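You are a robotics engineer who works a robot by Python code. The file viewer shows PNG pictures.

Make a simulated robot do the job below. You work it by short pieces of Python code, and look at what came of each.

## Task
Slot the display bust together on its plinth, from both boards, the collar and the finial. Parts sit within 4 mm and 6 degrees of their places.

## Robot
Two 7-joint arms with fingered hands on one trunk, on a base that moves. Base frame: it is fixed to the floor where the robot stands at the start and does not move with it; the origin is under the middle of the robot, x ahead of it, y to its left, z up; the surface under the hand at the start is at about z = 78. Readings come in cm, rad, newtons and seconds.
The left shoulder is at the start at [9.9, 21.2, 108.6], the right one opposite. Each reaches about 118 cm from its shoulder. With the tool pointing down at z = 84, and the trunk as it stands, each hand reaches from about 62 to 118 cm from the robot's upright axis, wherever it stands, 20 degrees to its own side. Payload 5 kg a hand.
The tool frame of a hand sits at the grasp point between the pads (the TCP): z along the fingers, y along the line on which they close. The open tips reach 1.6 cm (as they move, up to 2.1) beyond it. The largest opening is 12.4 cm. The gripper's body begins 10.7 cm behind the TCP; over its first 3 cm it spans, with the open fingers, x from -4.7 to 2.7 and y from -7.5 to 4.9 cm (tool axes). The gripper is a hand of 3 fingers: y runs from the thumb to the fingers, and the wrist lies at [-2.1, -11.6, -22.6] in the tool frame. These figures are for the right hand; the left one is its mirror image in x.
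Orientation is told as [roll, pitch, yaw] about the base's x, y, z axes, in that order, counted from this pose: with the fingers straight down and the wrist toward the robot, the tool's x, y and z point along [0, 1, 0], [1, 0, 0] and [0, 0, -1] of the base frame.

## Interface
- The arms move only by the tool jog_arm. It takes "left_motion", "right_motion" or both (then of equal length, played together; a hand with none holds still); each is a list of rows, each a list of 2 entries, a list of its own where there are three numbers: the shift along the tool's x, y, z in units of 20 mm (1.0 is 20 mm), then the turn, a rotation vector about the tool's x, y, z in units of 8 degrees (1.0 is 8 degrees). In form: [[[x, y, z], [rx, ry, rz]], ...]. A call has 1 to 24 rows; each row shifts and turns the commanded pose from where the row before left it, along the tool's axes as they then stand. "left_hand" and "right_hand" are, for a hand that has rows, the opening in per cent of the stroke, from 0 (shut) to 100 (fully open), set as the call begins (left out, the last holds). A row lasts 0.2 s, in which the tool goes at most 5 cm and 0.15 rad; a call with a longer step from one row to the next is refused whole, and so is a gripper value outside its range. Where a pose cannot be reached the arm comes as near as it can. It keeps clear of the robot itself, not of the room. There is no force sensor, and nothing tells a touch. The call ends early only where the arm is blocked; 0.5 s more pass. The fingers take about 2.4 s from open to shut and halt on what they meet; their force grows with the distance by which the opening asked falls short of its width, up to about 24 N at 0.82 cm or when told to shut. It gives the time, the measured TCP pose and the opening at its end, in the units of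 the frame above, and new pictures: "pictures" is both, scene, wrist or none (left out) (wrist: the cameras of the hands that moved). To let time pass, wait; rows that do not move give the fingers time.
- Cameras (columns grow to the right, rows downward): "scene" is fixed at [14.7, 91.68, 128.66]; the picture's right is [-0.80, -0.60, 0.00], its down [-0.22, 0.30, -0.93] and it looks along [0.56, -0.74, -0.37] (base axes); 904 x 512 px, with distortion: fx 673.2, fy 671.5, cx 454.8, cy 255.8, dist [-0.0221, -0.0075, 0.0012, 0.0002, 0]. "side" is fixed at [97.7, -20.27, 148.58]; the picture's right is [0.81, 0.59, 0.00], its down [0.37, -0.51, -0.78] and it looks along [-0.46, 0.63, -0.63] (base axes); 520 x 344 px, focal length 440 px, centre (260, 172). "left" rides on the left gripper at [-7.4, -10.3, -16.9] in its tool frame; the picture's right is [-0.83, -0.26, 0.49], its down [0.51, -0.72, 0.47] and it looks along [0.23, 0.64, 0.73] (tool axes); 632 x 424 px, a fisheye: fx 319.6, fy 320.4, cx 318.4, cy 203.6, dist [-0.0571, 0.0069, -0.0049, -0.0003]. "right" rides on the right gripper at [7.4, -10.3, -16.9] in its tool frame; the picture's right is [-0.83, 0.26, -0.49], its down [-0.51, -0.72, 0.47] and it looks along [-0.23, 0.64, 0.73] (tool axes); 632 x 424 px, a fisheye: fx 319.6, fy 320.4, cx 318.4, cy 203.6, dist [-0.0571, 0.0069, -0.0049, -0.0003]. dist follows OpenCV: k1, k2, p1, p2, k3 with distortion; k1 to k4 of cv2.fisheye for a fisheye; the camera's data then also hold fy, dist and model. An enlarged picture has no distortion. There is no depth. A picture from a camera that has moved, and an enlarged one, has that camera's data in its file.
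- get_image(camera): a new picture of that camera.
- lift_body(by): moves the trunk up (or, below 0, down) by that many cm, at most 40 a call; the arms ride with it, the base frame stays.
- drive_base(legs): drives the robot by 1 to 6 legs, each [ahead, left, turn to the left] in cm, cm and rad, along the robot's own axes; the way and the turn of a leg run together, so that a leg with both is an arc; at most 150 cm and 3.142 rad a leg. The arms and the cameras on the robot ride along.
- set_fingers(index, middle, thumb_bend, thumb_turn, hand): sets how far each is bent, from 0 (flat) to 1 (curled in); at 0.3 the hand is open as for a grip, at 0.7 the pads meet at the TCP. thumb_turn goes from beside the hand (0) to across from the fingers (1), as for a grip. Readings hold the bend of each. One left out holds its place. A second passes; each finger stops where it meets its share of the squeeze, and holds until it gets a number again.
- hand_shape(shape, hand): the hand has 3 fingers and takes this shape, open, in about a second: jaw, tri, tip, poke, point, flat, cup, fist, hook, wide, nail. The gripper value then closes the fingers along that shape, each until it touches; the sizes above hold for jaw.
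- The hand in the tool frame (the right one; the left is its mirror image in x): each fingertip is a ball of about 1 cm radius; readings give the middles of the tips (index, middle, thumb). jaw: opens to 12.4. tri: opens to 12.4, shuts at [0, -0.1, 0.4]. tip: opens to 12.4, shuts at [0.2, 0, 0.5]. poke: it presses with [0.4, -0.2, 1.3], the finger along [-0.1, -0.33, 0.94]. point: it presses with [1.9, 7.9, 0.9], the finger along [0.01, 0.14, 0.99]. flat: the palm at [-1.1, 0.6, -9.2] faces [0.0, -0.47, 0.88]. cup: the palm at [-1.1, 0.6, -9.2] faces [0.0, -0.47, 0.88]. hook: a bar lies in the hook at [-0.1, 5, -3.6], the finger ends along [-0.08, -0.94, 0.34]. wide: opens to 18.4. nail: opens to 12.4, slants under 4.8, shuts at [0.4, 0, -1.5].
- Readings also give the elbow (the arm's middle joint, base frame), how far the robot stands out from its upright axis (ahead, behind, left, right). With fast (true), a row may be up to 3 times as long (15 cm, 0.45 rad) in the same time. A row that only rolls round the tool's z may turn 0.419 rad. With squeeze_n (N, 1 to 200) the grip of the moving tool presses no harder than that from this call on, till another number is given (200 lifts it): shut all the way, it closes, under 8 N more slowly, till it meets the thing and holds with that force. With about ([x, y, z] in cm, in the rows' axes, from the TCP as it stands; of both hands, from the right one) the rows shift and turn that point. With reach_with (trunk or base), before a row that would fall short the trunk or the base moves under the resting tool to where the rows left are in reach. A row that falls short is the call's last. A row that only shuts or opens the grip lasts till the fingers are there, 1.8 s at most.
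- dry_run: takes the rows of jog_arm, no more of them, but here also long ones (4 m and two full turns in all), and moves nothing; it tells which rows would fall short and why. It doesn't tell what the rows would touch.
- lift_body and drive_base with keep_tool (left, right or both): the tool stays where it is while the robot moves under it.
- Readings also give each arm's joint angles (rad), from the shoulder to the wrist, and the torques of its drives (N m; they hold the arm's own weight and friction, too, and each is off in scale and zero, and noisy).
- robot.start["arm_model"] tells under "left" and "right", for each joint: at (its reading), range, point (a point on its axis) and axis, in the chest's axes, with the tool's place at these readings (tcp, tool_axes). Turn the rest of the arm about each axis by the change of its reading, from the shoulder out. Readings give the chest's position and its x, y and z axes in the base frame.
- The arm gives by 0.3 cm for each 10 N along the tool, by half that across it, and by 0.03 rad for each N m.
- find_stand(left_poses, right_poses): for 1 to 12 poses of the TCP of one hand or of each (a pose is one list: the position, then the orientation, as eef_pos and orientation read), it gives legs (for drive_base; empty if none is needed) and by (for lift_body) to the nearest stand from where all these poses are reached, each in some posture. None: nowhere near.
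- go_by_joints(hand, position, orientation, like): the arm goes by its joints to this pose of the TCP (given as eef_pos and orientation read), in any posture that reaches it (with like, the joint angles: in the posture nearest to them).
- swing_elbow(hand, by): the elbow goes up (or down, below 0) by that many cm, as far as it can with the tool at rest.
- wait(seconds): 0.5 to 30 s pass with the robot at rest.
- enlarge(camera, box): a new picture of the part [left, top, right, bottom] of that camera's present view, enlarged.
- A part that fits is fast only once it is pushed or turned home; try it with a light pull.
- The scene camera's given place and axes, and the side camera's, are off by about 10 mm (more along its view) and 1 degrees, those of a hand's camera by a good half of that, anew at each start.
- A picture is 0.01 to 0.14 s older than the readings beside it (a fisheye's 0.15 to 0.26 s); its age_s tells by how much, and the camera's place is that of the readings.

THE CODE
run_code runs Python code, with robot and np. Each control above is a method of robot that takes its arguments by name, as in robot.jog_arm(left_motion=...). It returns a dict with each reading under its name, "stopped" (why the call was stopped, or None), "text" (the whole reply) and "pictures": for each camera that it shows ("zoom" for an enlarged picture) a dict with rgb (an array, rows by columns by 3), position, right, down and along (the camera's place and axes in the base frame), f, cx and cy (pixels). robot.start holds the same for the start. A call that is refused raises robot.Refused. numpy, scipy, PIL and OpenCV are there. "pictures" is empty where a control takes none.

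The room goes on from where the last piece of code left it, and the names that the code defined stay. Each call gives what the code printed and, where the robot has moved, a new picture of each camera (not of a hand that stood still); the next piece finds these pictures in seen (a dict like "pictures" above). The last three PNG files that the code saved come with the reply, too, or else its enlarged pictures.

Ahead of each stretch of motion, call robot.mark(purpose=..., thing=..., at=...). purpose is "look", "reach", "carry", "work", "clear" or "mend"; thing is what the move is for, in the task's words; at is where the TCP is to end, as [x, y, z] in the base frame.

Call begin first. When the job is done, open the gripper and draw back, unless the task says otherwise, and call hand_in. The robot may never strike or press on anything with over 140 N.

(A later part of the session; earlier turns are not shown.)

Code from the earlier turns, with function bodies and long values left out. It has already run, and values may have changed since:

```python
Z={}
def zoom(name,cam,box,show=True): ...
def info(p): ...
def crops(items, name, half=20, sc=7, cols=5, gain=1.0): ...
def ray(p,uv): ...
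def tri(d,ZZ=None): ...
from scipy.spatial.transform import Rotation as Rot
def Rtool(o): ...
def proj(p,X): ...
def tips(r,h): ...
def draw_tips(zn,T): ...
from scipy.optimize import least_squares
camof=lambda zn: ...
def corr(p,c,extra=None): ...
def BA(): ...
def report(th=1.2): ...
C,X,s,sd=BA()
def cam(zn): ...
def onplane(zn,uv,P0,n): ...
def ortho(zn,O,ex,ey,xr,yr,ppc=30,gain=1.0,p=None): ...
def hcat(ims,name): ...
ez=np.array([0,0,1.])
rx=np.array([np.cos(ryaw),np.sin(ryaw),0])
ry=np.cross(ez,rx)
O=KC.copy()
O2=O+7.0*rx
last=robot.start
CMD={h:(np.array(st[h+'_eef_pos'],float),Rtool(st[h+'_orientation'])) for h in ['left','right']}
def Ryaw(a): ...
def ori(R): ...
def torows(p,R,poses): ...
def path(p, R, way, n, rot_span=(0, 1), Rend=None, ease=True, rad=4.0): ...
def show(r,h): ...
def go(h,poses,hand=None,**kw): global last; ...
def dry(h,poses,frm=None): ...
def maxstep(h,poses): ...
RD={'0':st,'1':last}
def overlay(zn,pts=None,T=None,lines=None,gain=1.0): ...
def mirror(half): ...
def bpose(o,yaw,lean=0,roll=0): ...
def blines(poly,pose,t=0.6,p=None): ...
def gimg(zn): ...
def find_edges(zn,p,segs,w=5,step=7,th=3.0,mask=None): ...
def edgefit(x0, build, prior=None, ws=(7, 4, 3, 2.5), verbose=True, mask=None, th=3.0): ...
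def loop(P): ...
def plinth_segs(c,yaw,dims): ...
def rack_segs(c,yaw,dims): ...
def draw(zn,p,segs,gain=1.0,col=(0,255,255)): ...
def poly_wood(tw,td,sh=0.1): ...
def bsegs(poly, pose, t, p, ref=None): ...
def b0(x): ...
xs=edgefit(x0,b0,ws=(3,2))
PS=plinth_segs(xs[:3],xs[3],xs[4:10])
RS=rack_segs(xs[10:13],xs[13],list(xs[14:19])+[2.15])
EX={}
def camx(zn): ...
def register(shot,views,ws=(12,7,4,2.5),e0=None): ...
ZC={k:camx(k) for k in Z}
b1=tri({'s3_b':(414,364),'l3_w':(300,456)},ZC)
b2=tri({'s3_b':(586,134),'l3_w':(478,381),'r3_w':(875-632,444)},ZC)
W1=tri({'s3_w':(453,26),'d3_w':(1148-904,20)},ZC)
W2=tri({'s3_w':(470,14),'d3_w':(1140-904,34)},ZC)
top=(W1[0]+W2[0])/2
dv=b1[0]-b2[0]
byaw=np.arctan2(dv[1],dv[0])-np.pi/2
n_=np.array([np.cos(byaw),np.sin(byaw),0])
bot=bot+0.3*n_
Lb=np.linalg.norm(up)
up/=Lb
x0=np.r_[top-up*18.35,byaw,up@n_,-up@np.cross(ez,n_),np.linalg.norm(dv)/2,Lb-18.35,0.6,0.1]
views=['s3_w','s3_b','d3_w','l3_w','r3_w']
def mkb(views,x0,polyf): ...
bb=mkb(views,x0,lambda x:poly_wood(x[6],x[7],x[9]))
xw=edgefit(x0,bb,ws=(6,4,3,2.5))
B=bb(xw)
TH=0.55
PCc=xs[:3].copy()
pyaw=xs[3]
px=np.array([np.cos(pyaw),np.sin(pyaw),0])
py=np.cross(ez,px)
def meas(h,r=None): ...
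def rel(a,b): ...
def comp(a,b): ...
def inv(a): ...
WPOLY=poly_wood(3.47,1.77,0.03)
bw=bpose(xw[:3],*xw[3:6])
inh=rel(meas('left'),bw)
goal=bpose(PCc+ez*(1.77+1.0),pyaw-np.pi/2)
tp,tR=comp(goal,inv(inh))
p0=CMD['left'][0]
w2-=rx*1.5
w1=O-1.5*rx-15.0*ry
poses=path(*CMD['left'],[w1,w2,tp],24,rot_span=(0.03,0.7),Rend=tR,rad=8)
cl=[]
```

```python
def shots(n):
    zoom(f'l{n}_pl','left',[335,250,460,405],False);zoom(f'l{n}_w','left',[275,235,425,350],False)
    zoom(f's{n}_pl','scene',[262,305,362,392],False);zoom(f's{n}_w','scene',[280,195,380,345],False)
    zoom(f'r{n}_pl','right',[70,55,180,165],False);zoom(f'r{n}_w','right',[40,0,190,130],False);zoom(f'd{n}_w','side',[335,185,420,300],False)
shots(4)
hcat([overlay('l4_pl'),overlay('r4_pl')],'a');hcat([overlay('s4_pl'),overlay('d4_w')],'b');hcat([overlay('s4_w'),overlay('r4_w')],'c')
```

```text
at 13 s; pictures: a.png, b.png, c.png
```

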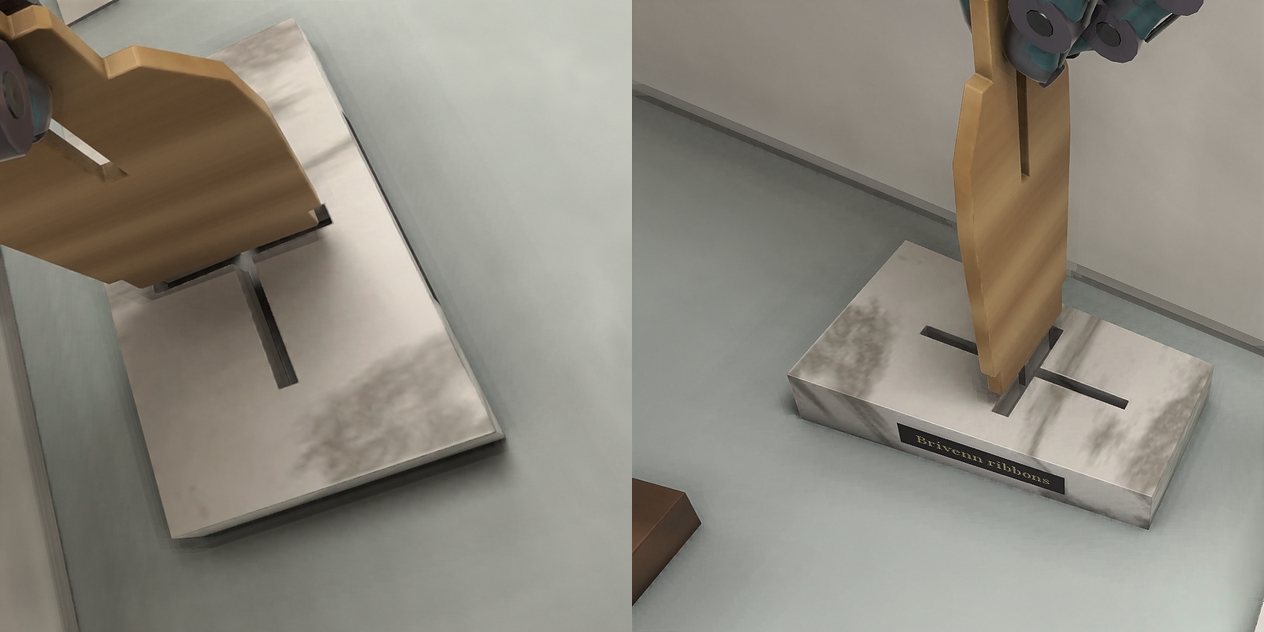

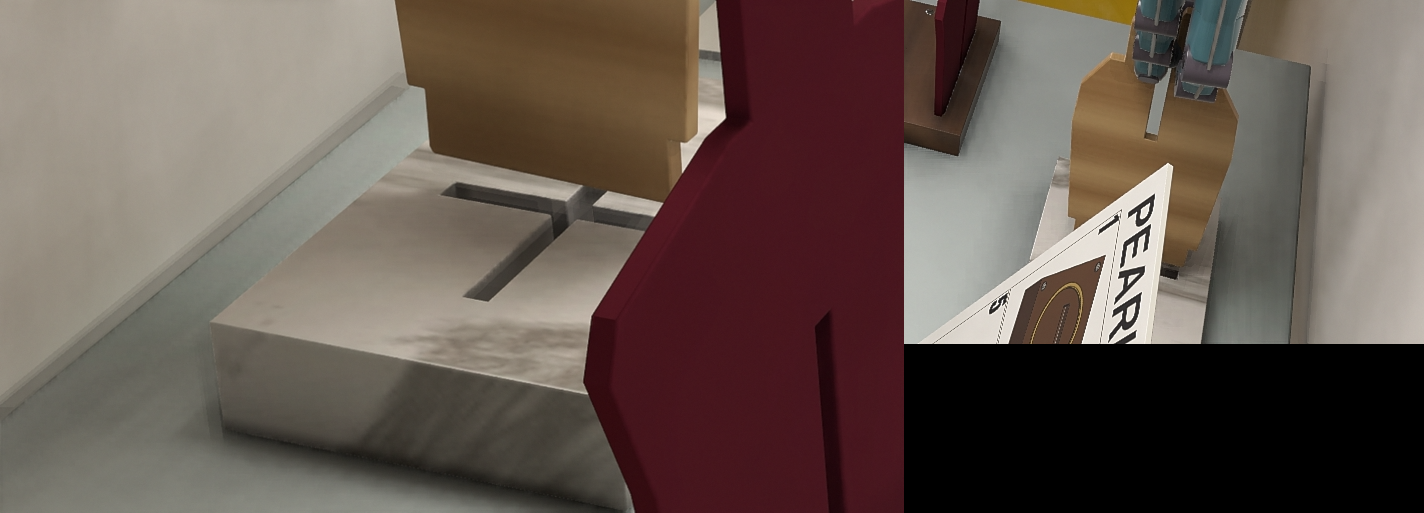

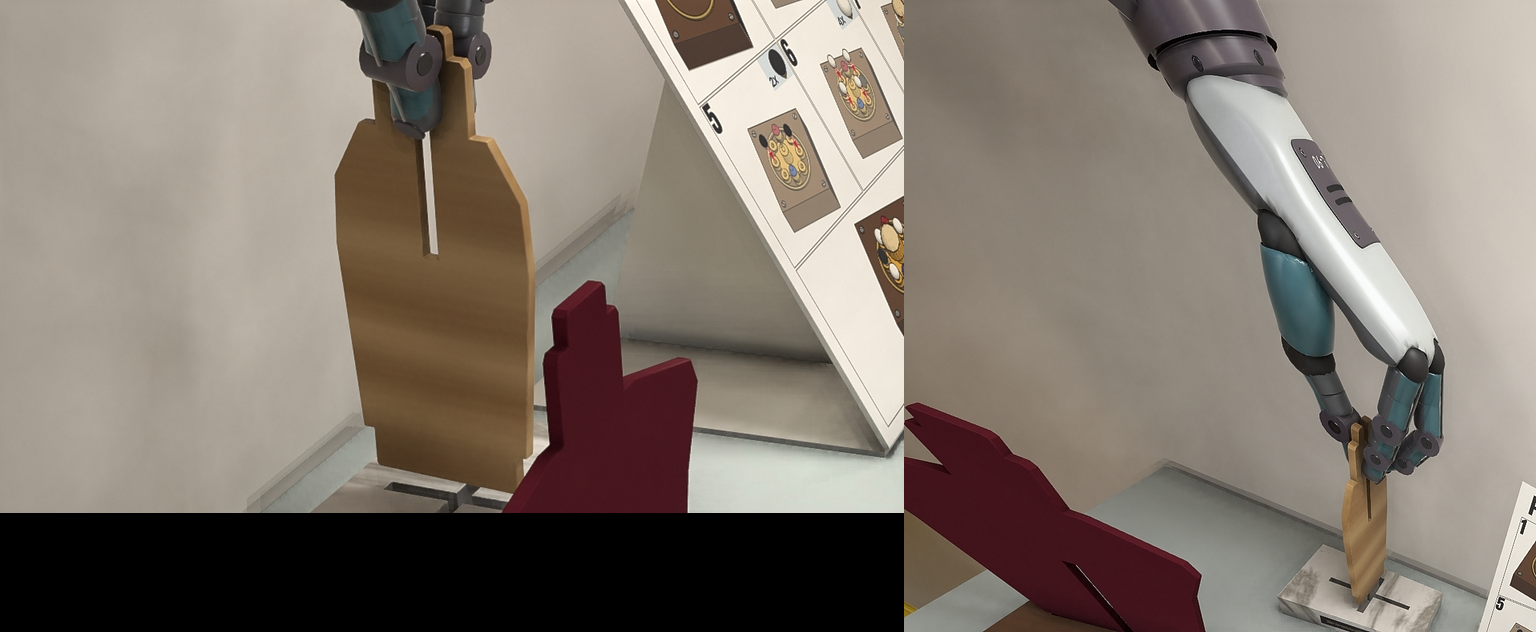

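```python
zoom('r4_b','right',[105,85,150,130],False);zoom('l4_b','left',[352,300,428,365],False)
register('l4',{'l4_pl':PS,'l4_b':PS},ws=(14,9,5,3,2.5))
register('r4',{'r4_pl':PS+RS,'r4_b':PS},ws=(10,6,4,2.5))
register('s4',{'s4_pl':PS},ws=(3,2.5))
ZC={k:camx(k) for k in Z}
def bpar(pose):
    y,l,r_=Rot.from_matrix(pose[1]).as_euler('ZYX');return np.r_[pose[0],y,l,r_]
def fitboard(views,pose0,poly,ws=(12,8,5,3,2.5),mask=None):
    x0=bpar(pose0);bb=mkb(views,x0,lambda x:poly)
    x=edgefit(x0,bb,ws=ws,mask=mask);return bpose(x[:3],*x[3:6]),bb(x)
def relplinth(pose,depth,base_yaw):
    bot=pose[0]-pose[1][:,2]*depth-PCc;up=pose[1][:,2];x=bpar(pose)
    print('bottom px,py,z',np.array([bot@px,bot@py,bot[2]]),'lean deg toward px,py',np.degrees([up@px,up@py]),'yaw err deg',np.degrees(x[3]-base_yaw))
pred=comp(meas('left'),inh);relplinth(pred,1.77,pyaw-np.pi/2)
bw,B=fitboard(['l4_pl','l4_w','l4_b','s4_pl','s4_w','r4_pl','r4_b','d4_w'],pred,WPOLY);relplinth(bw,1.77,pyaw-np.pi/2)
hcat([draw(z,B[z][0],B[z][1]+PS) for z in ['l4_b','r4_b']],'a');hcat([draw(z,B[z][0],B[z][1]+PS) for z in ['s4_pl','d4_w']],'b');hcat([draw(z,B[z][0],B[z][1]+PS) for z in ['s4_w','r4_pl']],'c')
```

```text
{'l4_pl': (131, 0.27, 0.97), 'l4_b': (92, 0.25, 0.99)}
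l4 [-0.051  0.048 -0.004  0.001 -0.     0.001] [ 0.677 -0.085  0.894]
{'r4_pl': (186, 0.16, 0.95), 'r4_b': (208, 0.14, 0.98)}
r4 [-0.025  0.175 -0.099 -0.002 -0.002 -0.   ] [-2.002 -2.335 -0.12 ]
{'s4_pl': (159, 0.09, 0.99)}
s4 [ 0.01   0.013 -0.025 -0.    -0.    -0.   ] [-0.256 -0.062 -0.03 ]
bottom px,py,z [0.108 0.019 0.945] lean deg toward px,py [-0.05   0.096] yaw err deg 0.15741783835299958
{'l4_pl': (75, 0.82, 0.55), 'l4_w': (100, 0.76, 0.58), 'l4_b': (22, 0.58, 0.86), 's4_pl': (51, 1.04, 0.47), 's4_w': (76, 0.95, 0.51), 'r4_pl': (125, 0.32, 0.87), 'r4_b': (106, 0.65, 0.63), 'd4_w': (57, 0.77, 0.56)}
bottom px,py,z [0.256 0.145 1.019] lean deg toward px,py [-0.465 -0.4  ] yaw err deg -1.3280973968924756
at 13 s; pictures: a.png, b.png, c.png
```

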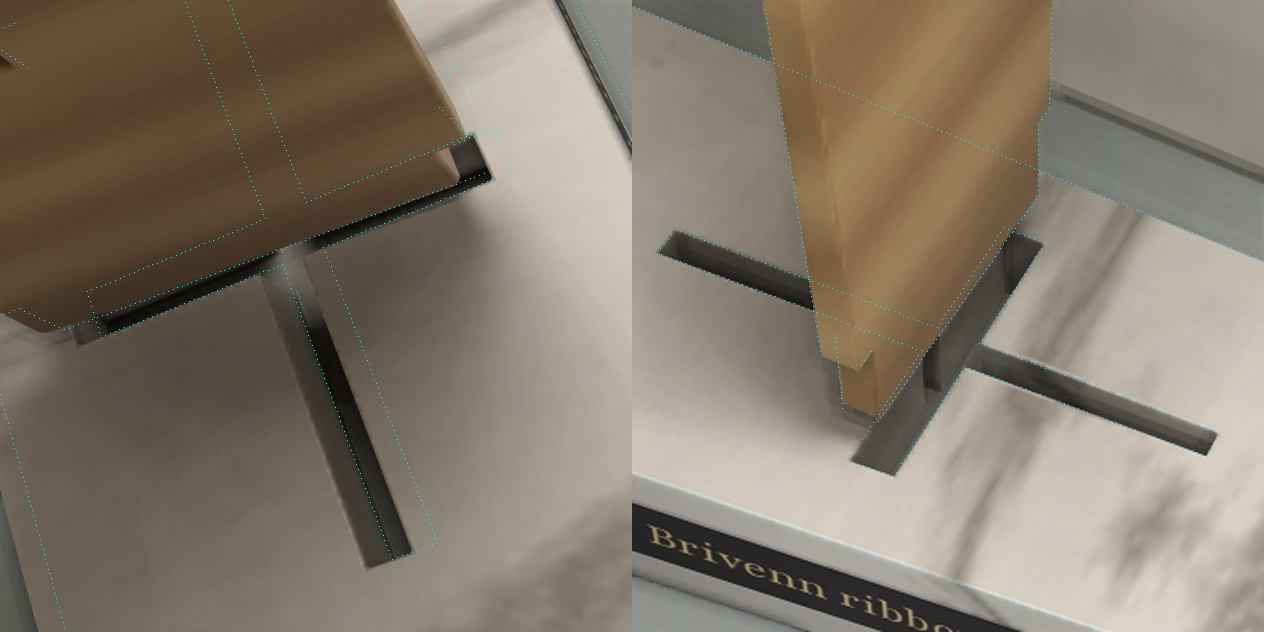

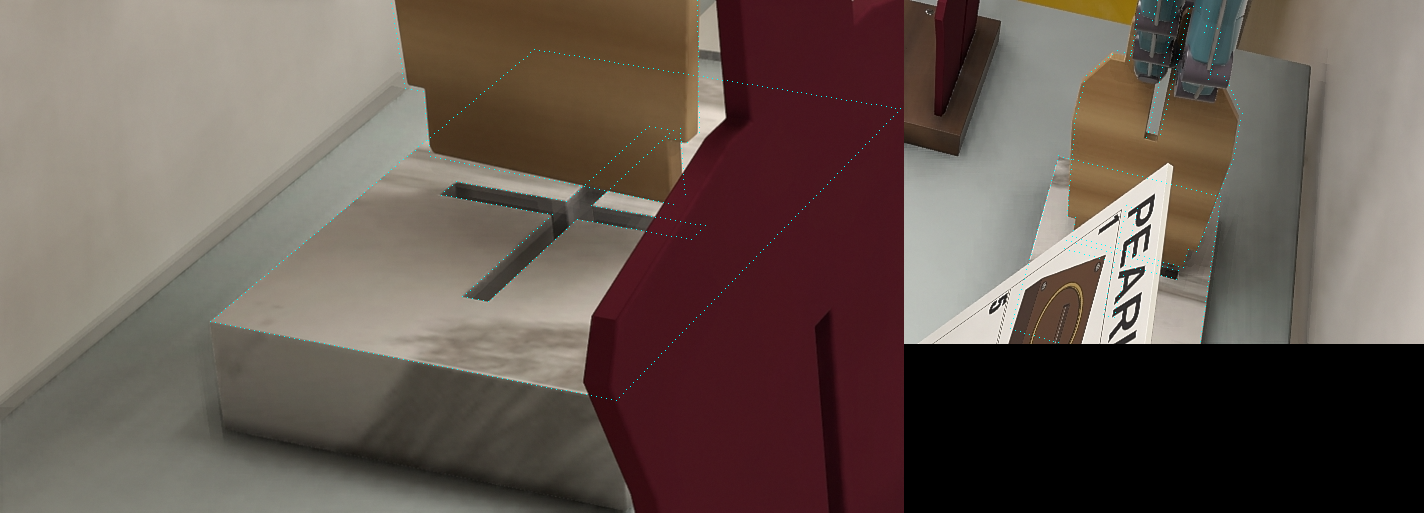

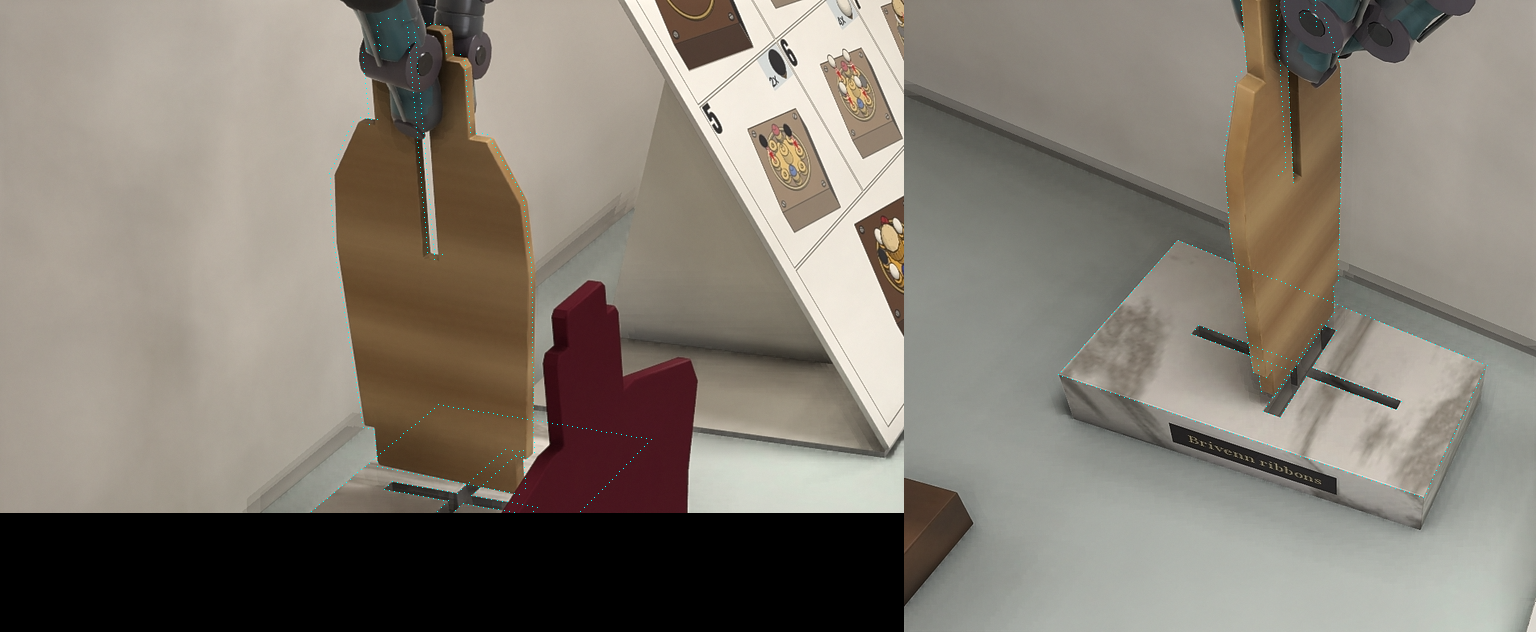

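```python
def ppt(x,y,z=0): return PCc+px*x+py*y+ez*z
a_,b_,ls_,ll_,ws__,wl_=xs[4:10]
PP={'PA':ppt(a_,b_),'PB':ppt(a_,-b_),'PC':ppt(-a_,-b_),'PD':ppt(-a_,b_),'L1':ppt(wl_,ll_),'L2':ppt(-wl_,ll_),'L3':ppt(wl_,-ll_),'L4':ppt(-wl_,-ll_),'S1':ppt(ls_,ws__),'S2':ppt(ls_,-ws__),'S3':ppt(-ls_,ws__),'S4':ppt(-ls_,-ws__)}
def pnp(picks):
    def res(x): return np.r_[np.concatenate([proj(corr(Z[z],C[camof(z)],x),PP[k])-uv for z,k,uv in picks]),x/np.array([.3,.3,.3,.003,.003,.003])]
    s=least_squares(res,np.zeros(6));print(s.x,s.fun[:-6]);return s.x
e0=pnp([('l4_pl','PA',(172,538)),('l4_pl','PD',(497,433)),('l4_pl','PC',(293,18)),('l4_b','L1',(366,571)),('l4_b','L2',(413,553)),('l4_b','S3',(492,180)),('l4_b','S4',(473,134)),('l4_b','S1',(79,346))])
def register(shot,views,ws=(12,7,4,2.5),e0=None,sp=0.2):
    def b(x): return {z:(corr(Z[z],C[camof(z)],x),S) for z,S in views.items()}
    EX[shot]=edgefit(np.zeros(6) if e0 is None else e0,b,prior=lambda x:x/np.array([sp,sp,sp,.002,.002,.002]),ws=ws);print(shot,EX[shot],EX[shot][3:]*1000)
register('l4',{'l4_pl':PS,'l4_b':PS},ws=(3,2.5),e0=e0)
ZC={k:camx(k) for k in Z}
for views in (['s4_pl','s4_w','r4_pl','r4_b'],['l4_pl','l4_b','r4_pl','r4_b'],['l4_pl','l4_b','s4_pl','s4_w'],['l4_pl','l4_w','l4_b','s4_pl','s4_w','r4_pl','r4_b']):
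    bw_,B=fitboard(views,bw,WPOLY,ws=(8,5,3,2.5));relplinth(bw_,1.77,pyaw-np.pi/2)
hcat([draw(z,B[z][0],B[z][1]+PS) for z in ['l4_b','r4_b']],'a');hcat([draw(z,B[z][0],B[z][1]+PS) for z in ['s4_pl','l4_pl']],'b')
```

```text
[-0.339 -0.025 -0.119 -0.002  0.001  0.002] [-0.392  0.546 -1.141 -0.257 -0.645 -1.805  1.179 -1.142 -0.18   0.475  0.743  0.397 -0.571  0.695 -0.187  0.174]
{'l4_pl': (169, 0.4, 0.97), 'l4_b': (156, 0.3, 0.93)}
l4 [-0.319  0.031 -0.071 -0.002  0.002  0.   ] [-2.257  2.302  0.194]
{'s4_pl': (62, 0.64, 0.82), 's4_w': (175, 0.43, 0.8), 'r4_pl': (129, 0.3, 0.94), 'r4_b': (110, 0.57, 0.76)}
bottom px,py,z [0.244 0.132 1.052] lean deg toward px,py [-1.158 -0.647] yaw err deg -1.2996291946433989
{'l4_pl': (74, 0.63, 0.7), 'l4_b': (38, 0.43, 0.79), 'r4_pl': (127, 0.35, 0.85), 'r4_b': (98, 0.36, 0.88)}
bottom px,py,z [0.239 0.139 0.988] lean deg toward px,py [-0.486 -0.429] yaw err deg -1.3285337976974718
{'l4_pl': (90, 0.88, 0.58), 'l4_b': (47, 0.59, 0.74), 's4_pl': (80, 0.36, 0.9), 's4_w': (185, 0.45, 0.82)}
bottom px,py,z [0.292 0.116 1.045] lean deg toward px,py [-1.358 -0.584] yaw err deg -1.9814340664126153
{'l4_pl': (80, 0.8, 0.6), 'l4_w': (101, 0.61, 0.6), 'l4_b': (35, 1.05, 0.46), 's4_pl': (49, 1.02, 0.49), 's4_w': (105, 0.93, 0.53), 'r4_pl': (122, 0.33, 0.88), 'r4_b': (98, 0.52, 0.71)}
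bottom px,py,z [0.203 0.132 1.014] lean deg toward px,py [-0.366 -0.444] yaw err deg -1.4030381909504315
at 13 s; pictures: a.png, b.png
```

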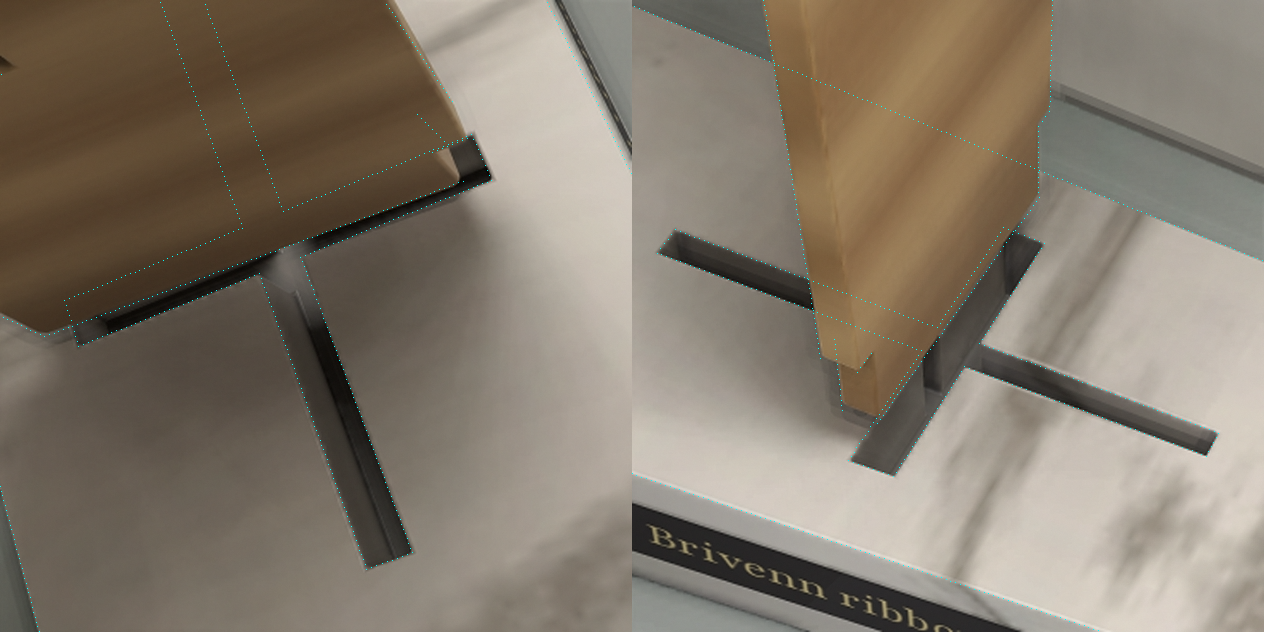

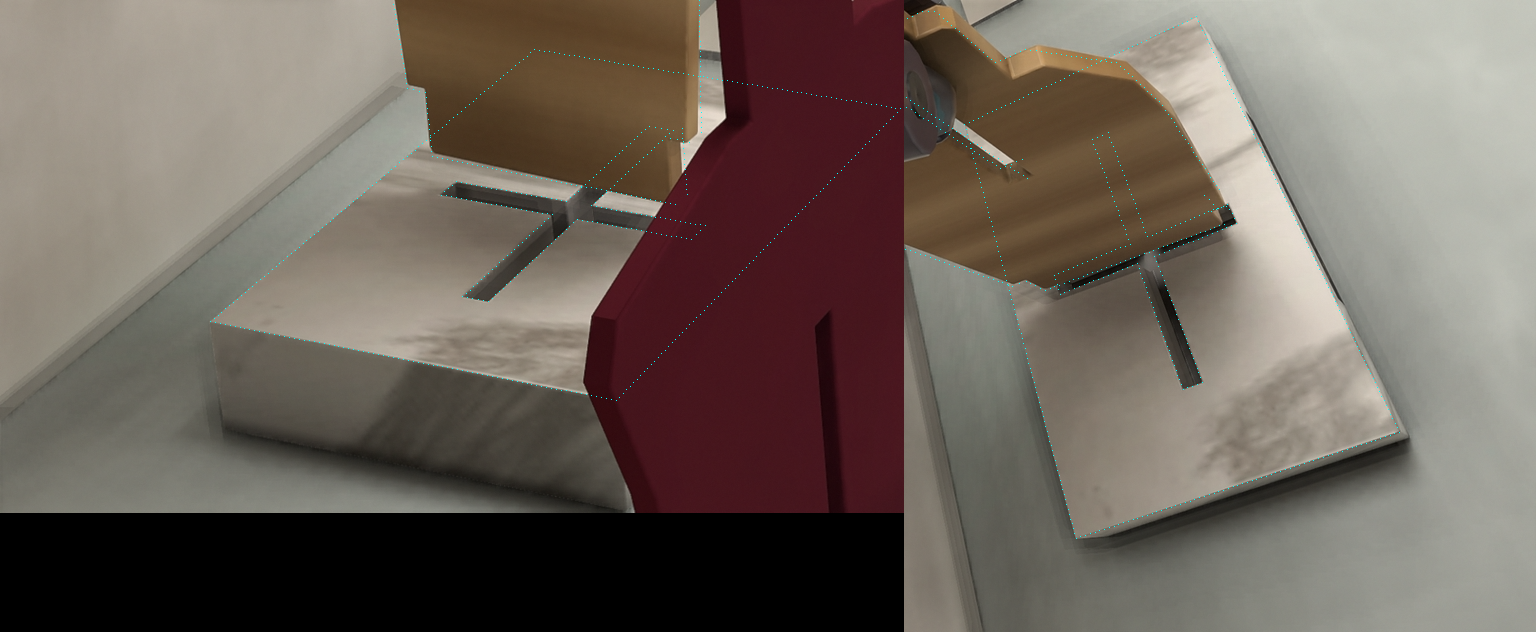

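```python
def wpoly(s):
    sl,hs,ht,ut,hn,un,hsh,u1,u2,h2,u3,h3,u4,h4,tw,td=s
    return mirror([(sl,hs),(sl,ht-0.25),(sl+0.18,ht),(ut-0.17,ht),(ut,ht-0.15),(ut,hn),(un-0.2,hn),(un,hn-0.2),(un,hsh),(u1,hsh),(u2,h2),(u3,h3),(u4,h4),(tw,h4),(tw,-td)])
s0=np.array([0.36,8.45,18.33,1.35,17.2,2.15,14.0,2.95,4.33,11.6,4.5,8.5,3.98,0.03,3.45,1.77])
v4=['l4_pl','l4_w','l4_b','s4_pl','s4_w','r4_pl','r4_b','d4_w'];v3=['s3_w','s3_b','d3_w']
ref4=bw_;ref3=bpose(xw[:3],*xw[3:6])
def bj(x):
    p4=bpose(x[:3],*x[3:6]);p3=bpose(x[6:9],*x[9:12]);poly=wpoly(x[12:28]);t=x[28];E={'l4':x[29:35],'r4':x[35:41],'s4':EX['s4']}
    out={}
    for z in v4:
        p=corr(Z[z],C[camof(z)],E.get(z[:2]));out[z]=(p,bsegs(poly,p4,t,ZC[z],ref4)+(PS if z[0]!='d' else []))
    for z in v3: out[z]=(ZC[z],bsegs(poly,p3,t,ZC[z],ref3))
    return out
x0=np.r_[bpar(bw_),xw[:6],s0,0.55,EX['l4'],EX['r4']]
sg=np.array([.2,.2,.2,.003,.003,.003])
pr=lambda x:np.r_[(x[12:28]-s0)/0.1,(x[25]-0.03)/0.005,x[29:35]/sg,x[35:41]/sg]
xj=edgefit(x0,bj,prior=pr,ws=(7,5,3,2.5))
print(xj[12:29]);print(xj[29:35],xj[35:41])
bw=bpose(xj[:3],*xj[3:6]);relplinth(bw,xj[27],pyaw-np.pi/2)
B=bj(xj)
hcat([draw(z,*B[z]) for z in ['l4_b','r4_b']],'a');hcat([draw(z,*B[z]) for z in ['s4_pl','l4_w']],'b');hcat([draw(z,*B[z]) for z in ['s4_w','d4_w']],'c')
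```

```text
{'l4_pl': (240, 0.42, 0.85), 'l4_w': (229, 0.32, 0.86), 'l4_b': (190, 0.29, 0.91), 's4_pl': (239, 0.11, 0.99), 's4_w': (236, 0.14, 0.96), 'r4_pl': (298, 0.2, 0.95), 'r4_b': (300, 0.2, 0.95), 'd4_w': (106, 0.39, 0.85), 's3_w': (149, 0.29, 0.95), 's3_b': (94, 0.16, 0.98), 'd3_w': (92, 0.41, 0.91)}
[ 0.339  8.422 18.293  1.391 17.117  2.17  13.933  2.952  4.341 11.456  4.539  8.45   3.957  0.031  3.452  1.756  0.539]
[-0.746 -0.109 -0.214  0.001 -0.01   0.003] [-0.1    0.317  0.006 -0.004 -0.002 -0.002]
bottom px,py,z [0.27  0.142 1.059] lean deg toward px,py [-1.252 -0.597] yaw err deg -1.644700345540584
at 13 s; pictures: a.png, b.png, c.png
```

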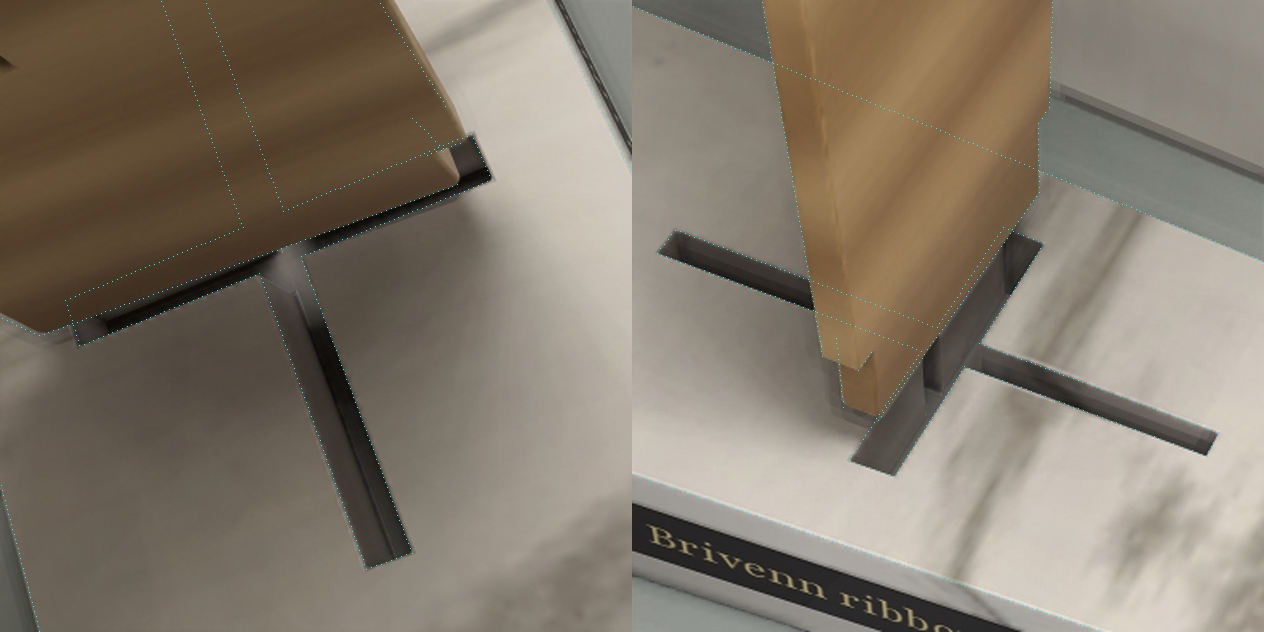

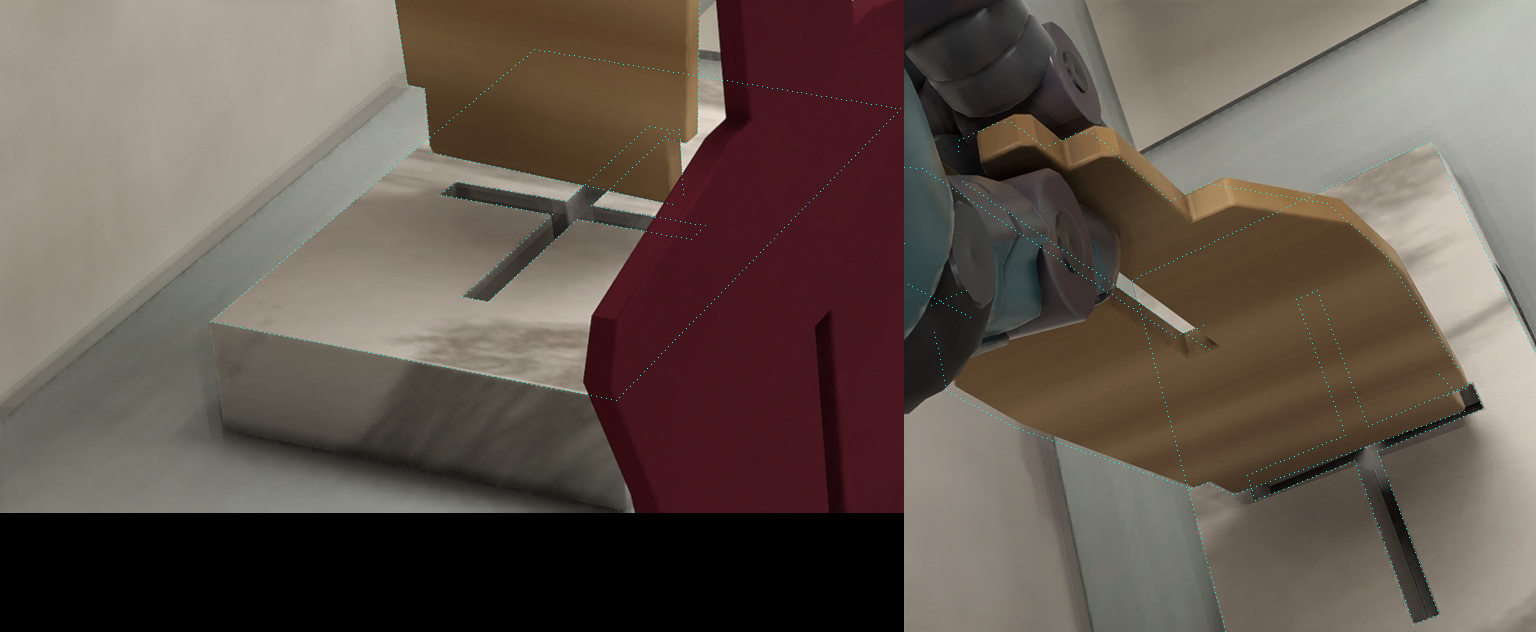

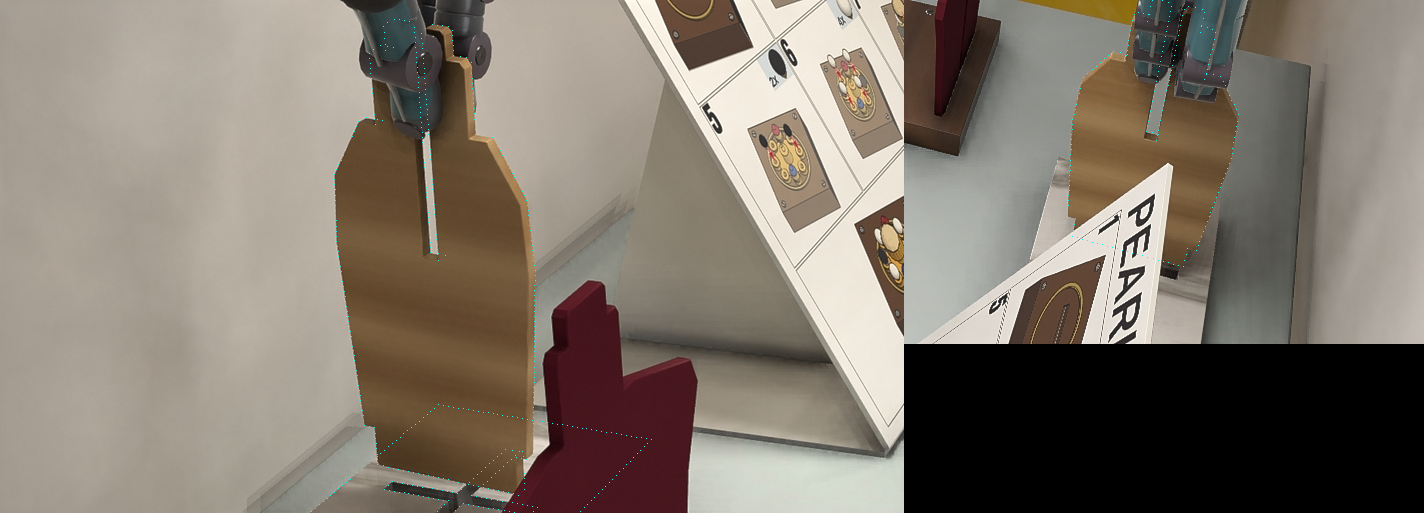

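```python
WPOLY=wpoly(xj[12:28]);TH=xj[28];TD=xj[27]
EX['l4']=xj[29:35];EX['r4']=xj[35:41]
def delta(goal,cur,h): return comp(comp(goal,inv(cur)),CMD[h])
goal=bpose(PCc+ez*(TD+0.3),pyaw-np.pi/2)
tp,tR=delta(goal,bw,'left');print(tp-CMD['left'][0])
robot.mark(purpose='carry',thing='wooden board',at=list(map(float,tp)))
r=go('left',path(*CMD['left'],[tp],4,Rend=tR));RD['5']=last
def shots(n):
    zoom(f'l{n}_pl','left',[335,250,460,405],False);zoom(f'l{n}_w','left',[275,235,425,350],False);zoom(f'l{n}_b','left',[352,300,428,365],False)
    zoom(f's{n}_pl','scene',[262,305,362,392],False);zoom(f's{n}_w','scene',[280,195,380,345],False)
    zoom(f'r{n}_pl','right',[70,55,180,165],False);zoom(f'r{n}_b','right',[105,85,150,130],False);zoom(f'd{n}_w','side',[335,185,420,300],False)
def joint(n,pose0,poly,prev,ws=(9,6,4,3,2.5),views=None,extra=[],mask=None):
    views=views or [f'l{n}_pl',f'l{n}_w',f'l{n}_b',f's{n}_pl',f's{n}_w',f'r{n}_pl',f'r{n}_b',f'd{n}_w']
    e0=np.r_[EX[f'l{prev}'],EX[f'r{prev}']]
    def b(x):
        p4=bpose(x[:3],*x[3:6]);E={'l':x[6:12],'r':x[12:18],'s':EX['s4']};out={}
        for z in views:
            p=corr(Z[z],C[camof(z)],E.get(z[0]));out[z]=(p,bsegs(poly,p4,TH,cam(z),pose0)+(PS if z[0]!='d' else [])+extra)
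        return out
    sg=np.array([.08,.08,.08,.002,.002,.002]*2)
    x=edgefit(np.r_[bpar(pose0),e0],b,prior=lambda x:(x[6:]-e0)/sg,ws=ws,mask=mask)
    EX[f'l{n}']=x[6:12];EX[f'r{n}']=x[12:18];print('cam changes',x[6:]-e0)
    return bpose(x[:3],*x[3:6]),b(x)
shots(5)
bw,B=joint(5,goal,WPOLY,4);relplinth(bw,TD,pyaw-np.pi/2)
hcat([draw(z,*B[z]) for z in ['l5_b','r5_b']],'a');hcat([draw(z,*B[z]) for z in ['s5_pl','l5_w']],'b')
```

```text
[ 0.107  0.076 -0.751]
t 14.1 stopped None left pos [82.33, 33.88, 98.47] ori [-0.042, -0.034, -1.215] gap 0.01 tips [[-0.67, 0.21, 0.51], [1.55, 0.41, 0.38], [0.05, -0.88, 0.33]]
  cmd [82.18  33.893 98.483] [-0.04  -0.033 -1.215] err [ 0.15  -0.013 -0.013] rot [-0.002  0.002  0.   ] chest [8.34, -0.02, 109.75]
  joints [-0.424, 2.215, 1.011, 1.351, 2.485, -1.14, -1.025] torq [29.85, 14.25, 15.55, -3.2, 1.35, 0.57, 0.11] elbow [38.11, 57.48, 122.31]
{'l5_pl': (248, 0.47, 0.77), 'l5_w': (258, 0.4, 0.8), 'l5_b': (202, 0.4, 0.82), 's5_pl': (207, 0.14, 0.96), 's5_w': (215, 0.22, 0.93), 'r5_pl': (314, 0.19, 0.94), 'r5_b': (316, 0.19, 0.99), 'd5_w': (95, 0.36, 0.85)}
cam changes [-0.002  0.078  0.065  0.002 -0.003  0.001 -0.003  0.026 -0.055 -0.    -0.001  0.   ]
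bottom px,py,z [0.101 0.173 0.336] lean deg toward px,py [-0.241 -0.541] yaw err deg -0.3826321462677705
at 14 s; pictures: scene, left, side, a.png, b.png
```

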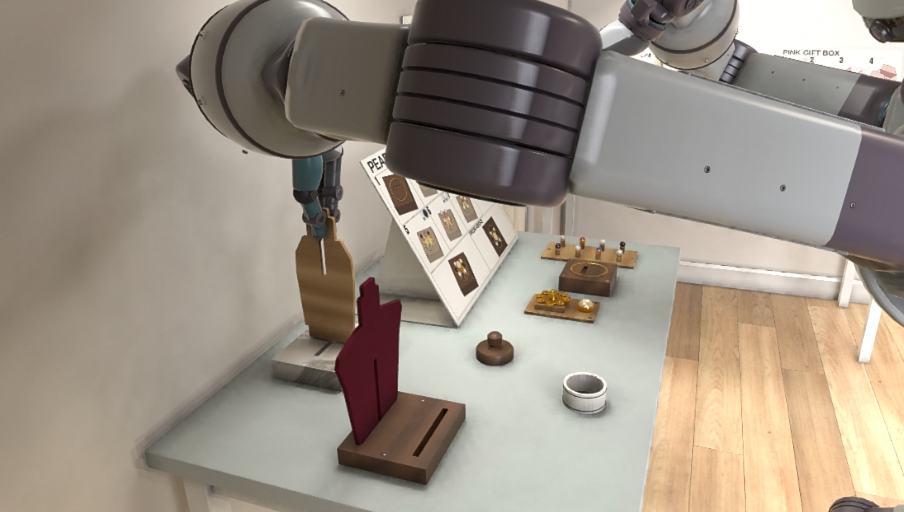

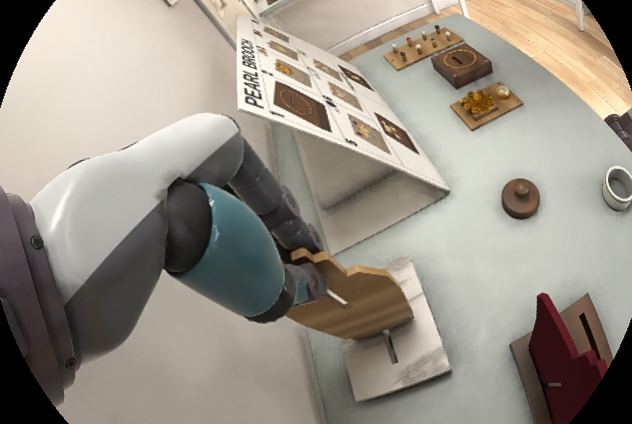

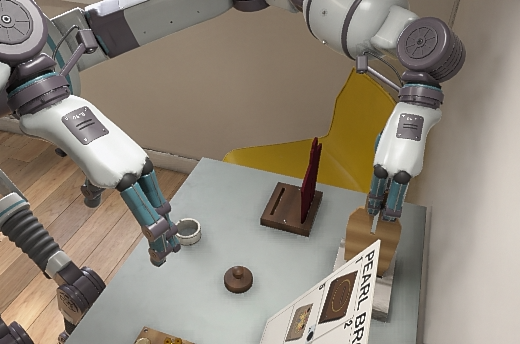

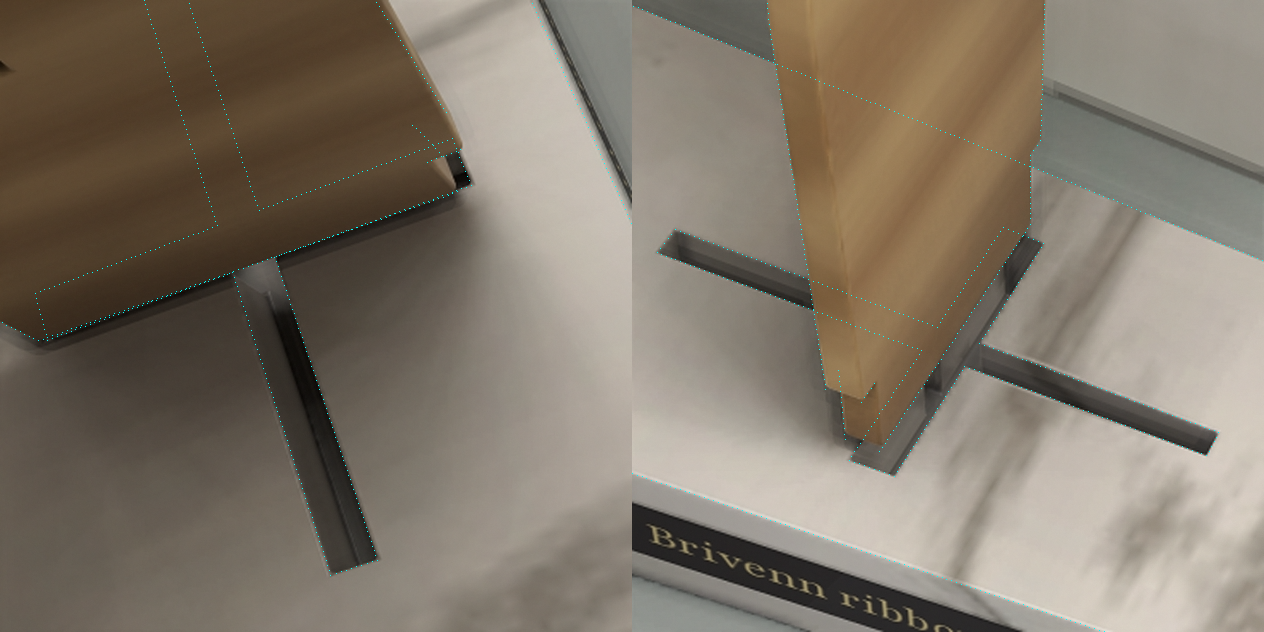

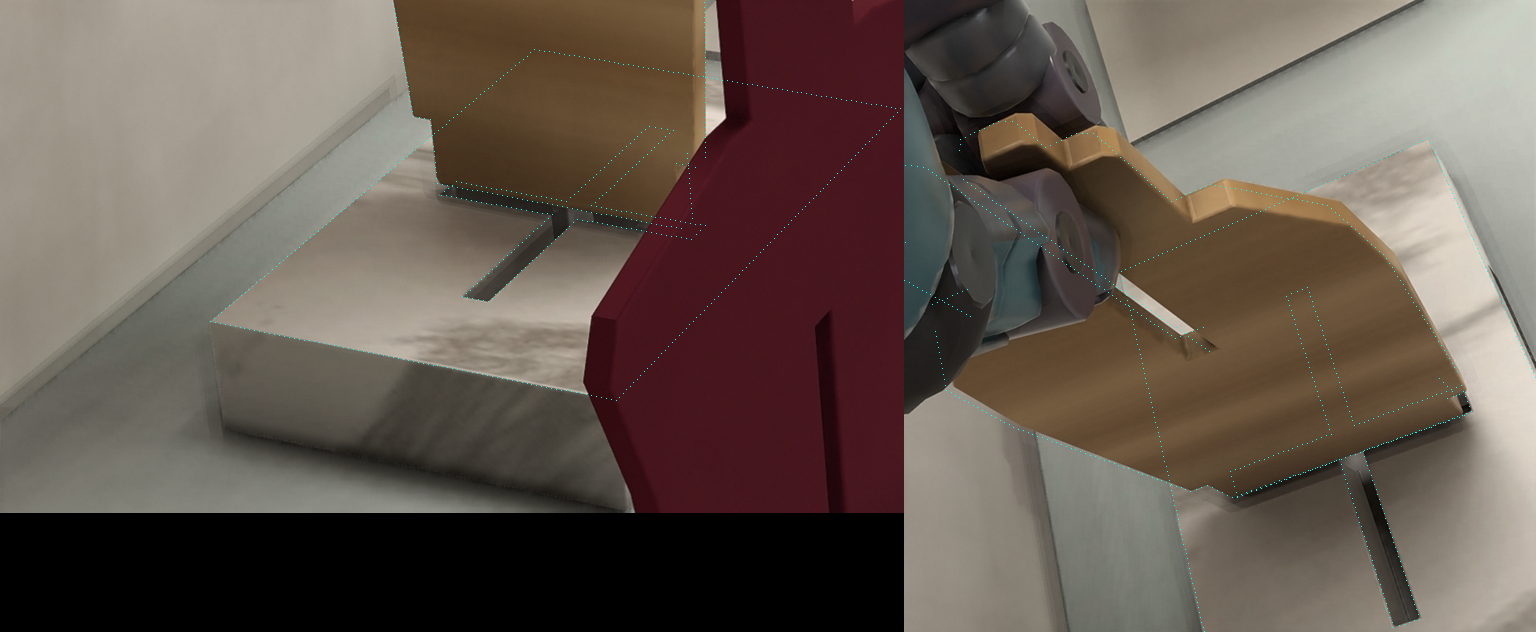

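```python
p0,Rc=CMD['left']
Rn=Rot.from_euler('z',np.radians(0.4)).as_matrix()@Rc
d=-0.10*px-0.17*py
poses=[(p0+d*0.7,Rn),(p0+d-0.05*ez,Rn),(p0+d-0.15*ez,Rn),(p0+d-0.35*ez,Rn),(p0+d-0.6*ez,Rn),(p0+d-0.8*ez,Rn)]
robot.mark(purpose='carry',thing='wooden board',at=list(map(float,poses[-1][0])))
r=go('left',poses);RD['6']=last
shots(6)
g=(bw[0]+d-0.8*ez,bw[1])
below=lambda zn,c,P: P[2]<PCc[2]-0.03
bw,B=joint(6,g,WPOLY,5,mask=below);relplinth(bw,TD,pyaw-np.pi/2)
hcat([draw(z,*B[z]) for z in ['l6_b','r6_b']],'a');hcat([draw(z,*B[z]) for z in ['s6_pl','l6_w']],'b')
```

```text
t 15.7 stopped None left pos [82.23, 33.72, 97.71] ori [-0.042, -0.033, -1.207] gap 0.01 tips [[-0.67, 0.21, 0.51], [1.55, 0.41, 0.38], [0.05, -0.88, 0.33]]
  cmd [82.134 33.701 97.683] [-0.04  -0.033 -1.208] err [0.096 0.019 0.027] rot [-0.001  0.002  0.001] chest [8.34, -0.02, 109.75]
  joints [-0.431, 2.211, 1.007, 1.363, 2.48, -1.121, -1.016] torq [29.69, 13.02, 15.46, -2.74, 1.2, 0.66, 0.14] elbow [38.23, 57.74, 121.7]
{'l6_pl': (238, 0.52, 0.76), 'l6_w': (236, 0.57, 0.72), 'l6_b': (161, 0.19, 0.99), 's6_pl': (180, 0.21, 0.95), 's6_w': (190, 0.3, 0.94), 'r6_pl': (300, 0.17, 0.91), 'r6_b': (286, 0.16, 0.99), 'd6_w': (82, 0.49, 0.94)}
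cam changes [ 0.382  0.046 -0.086 -0.006  0.008 -0.004  0.006 -0.018 -0.111  0.001 -0.001  0.001]
bottom px,py,z [ 0.029 -0.013 -0.479] lean deg toward px,py [-0.407 -0.512] yaw err deg 0.29576086554583025
at 16 s; pictures: scene, left, side, a.png, b.png
```

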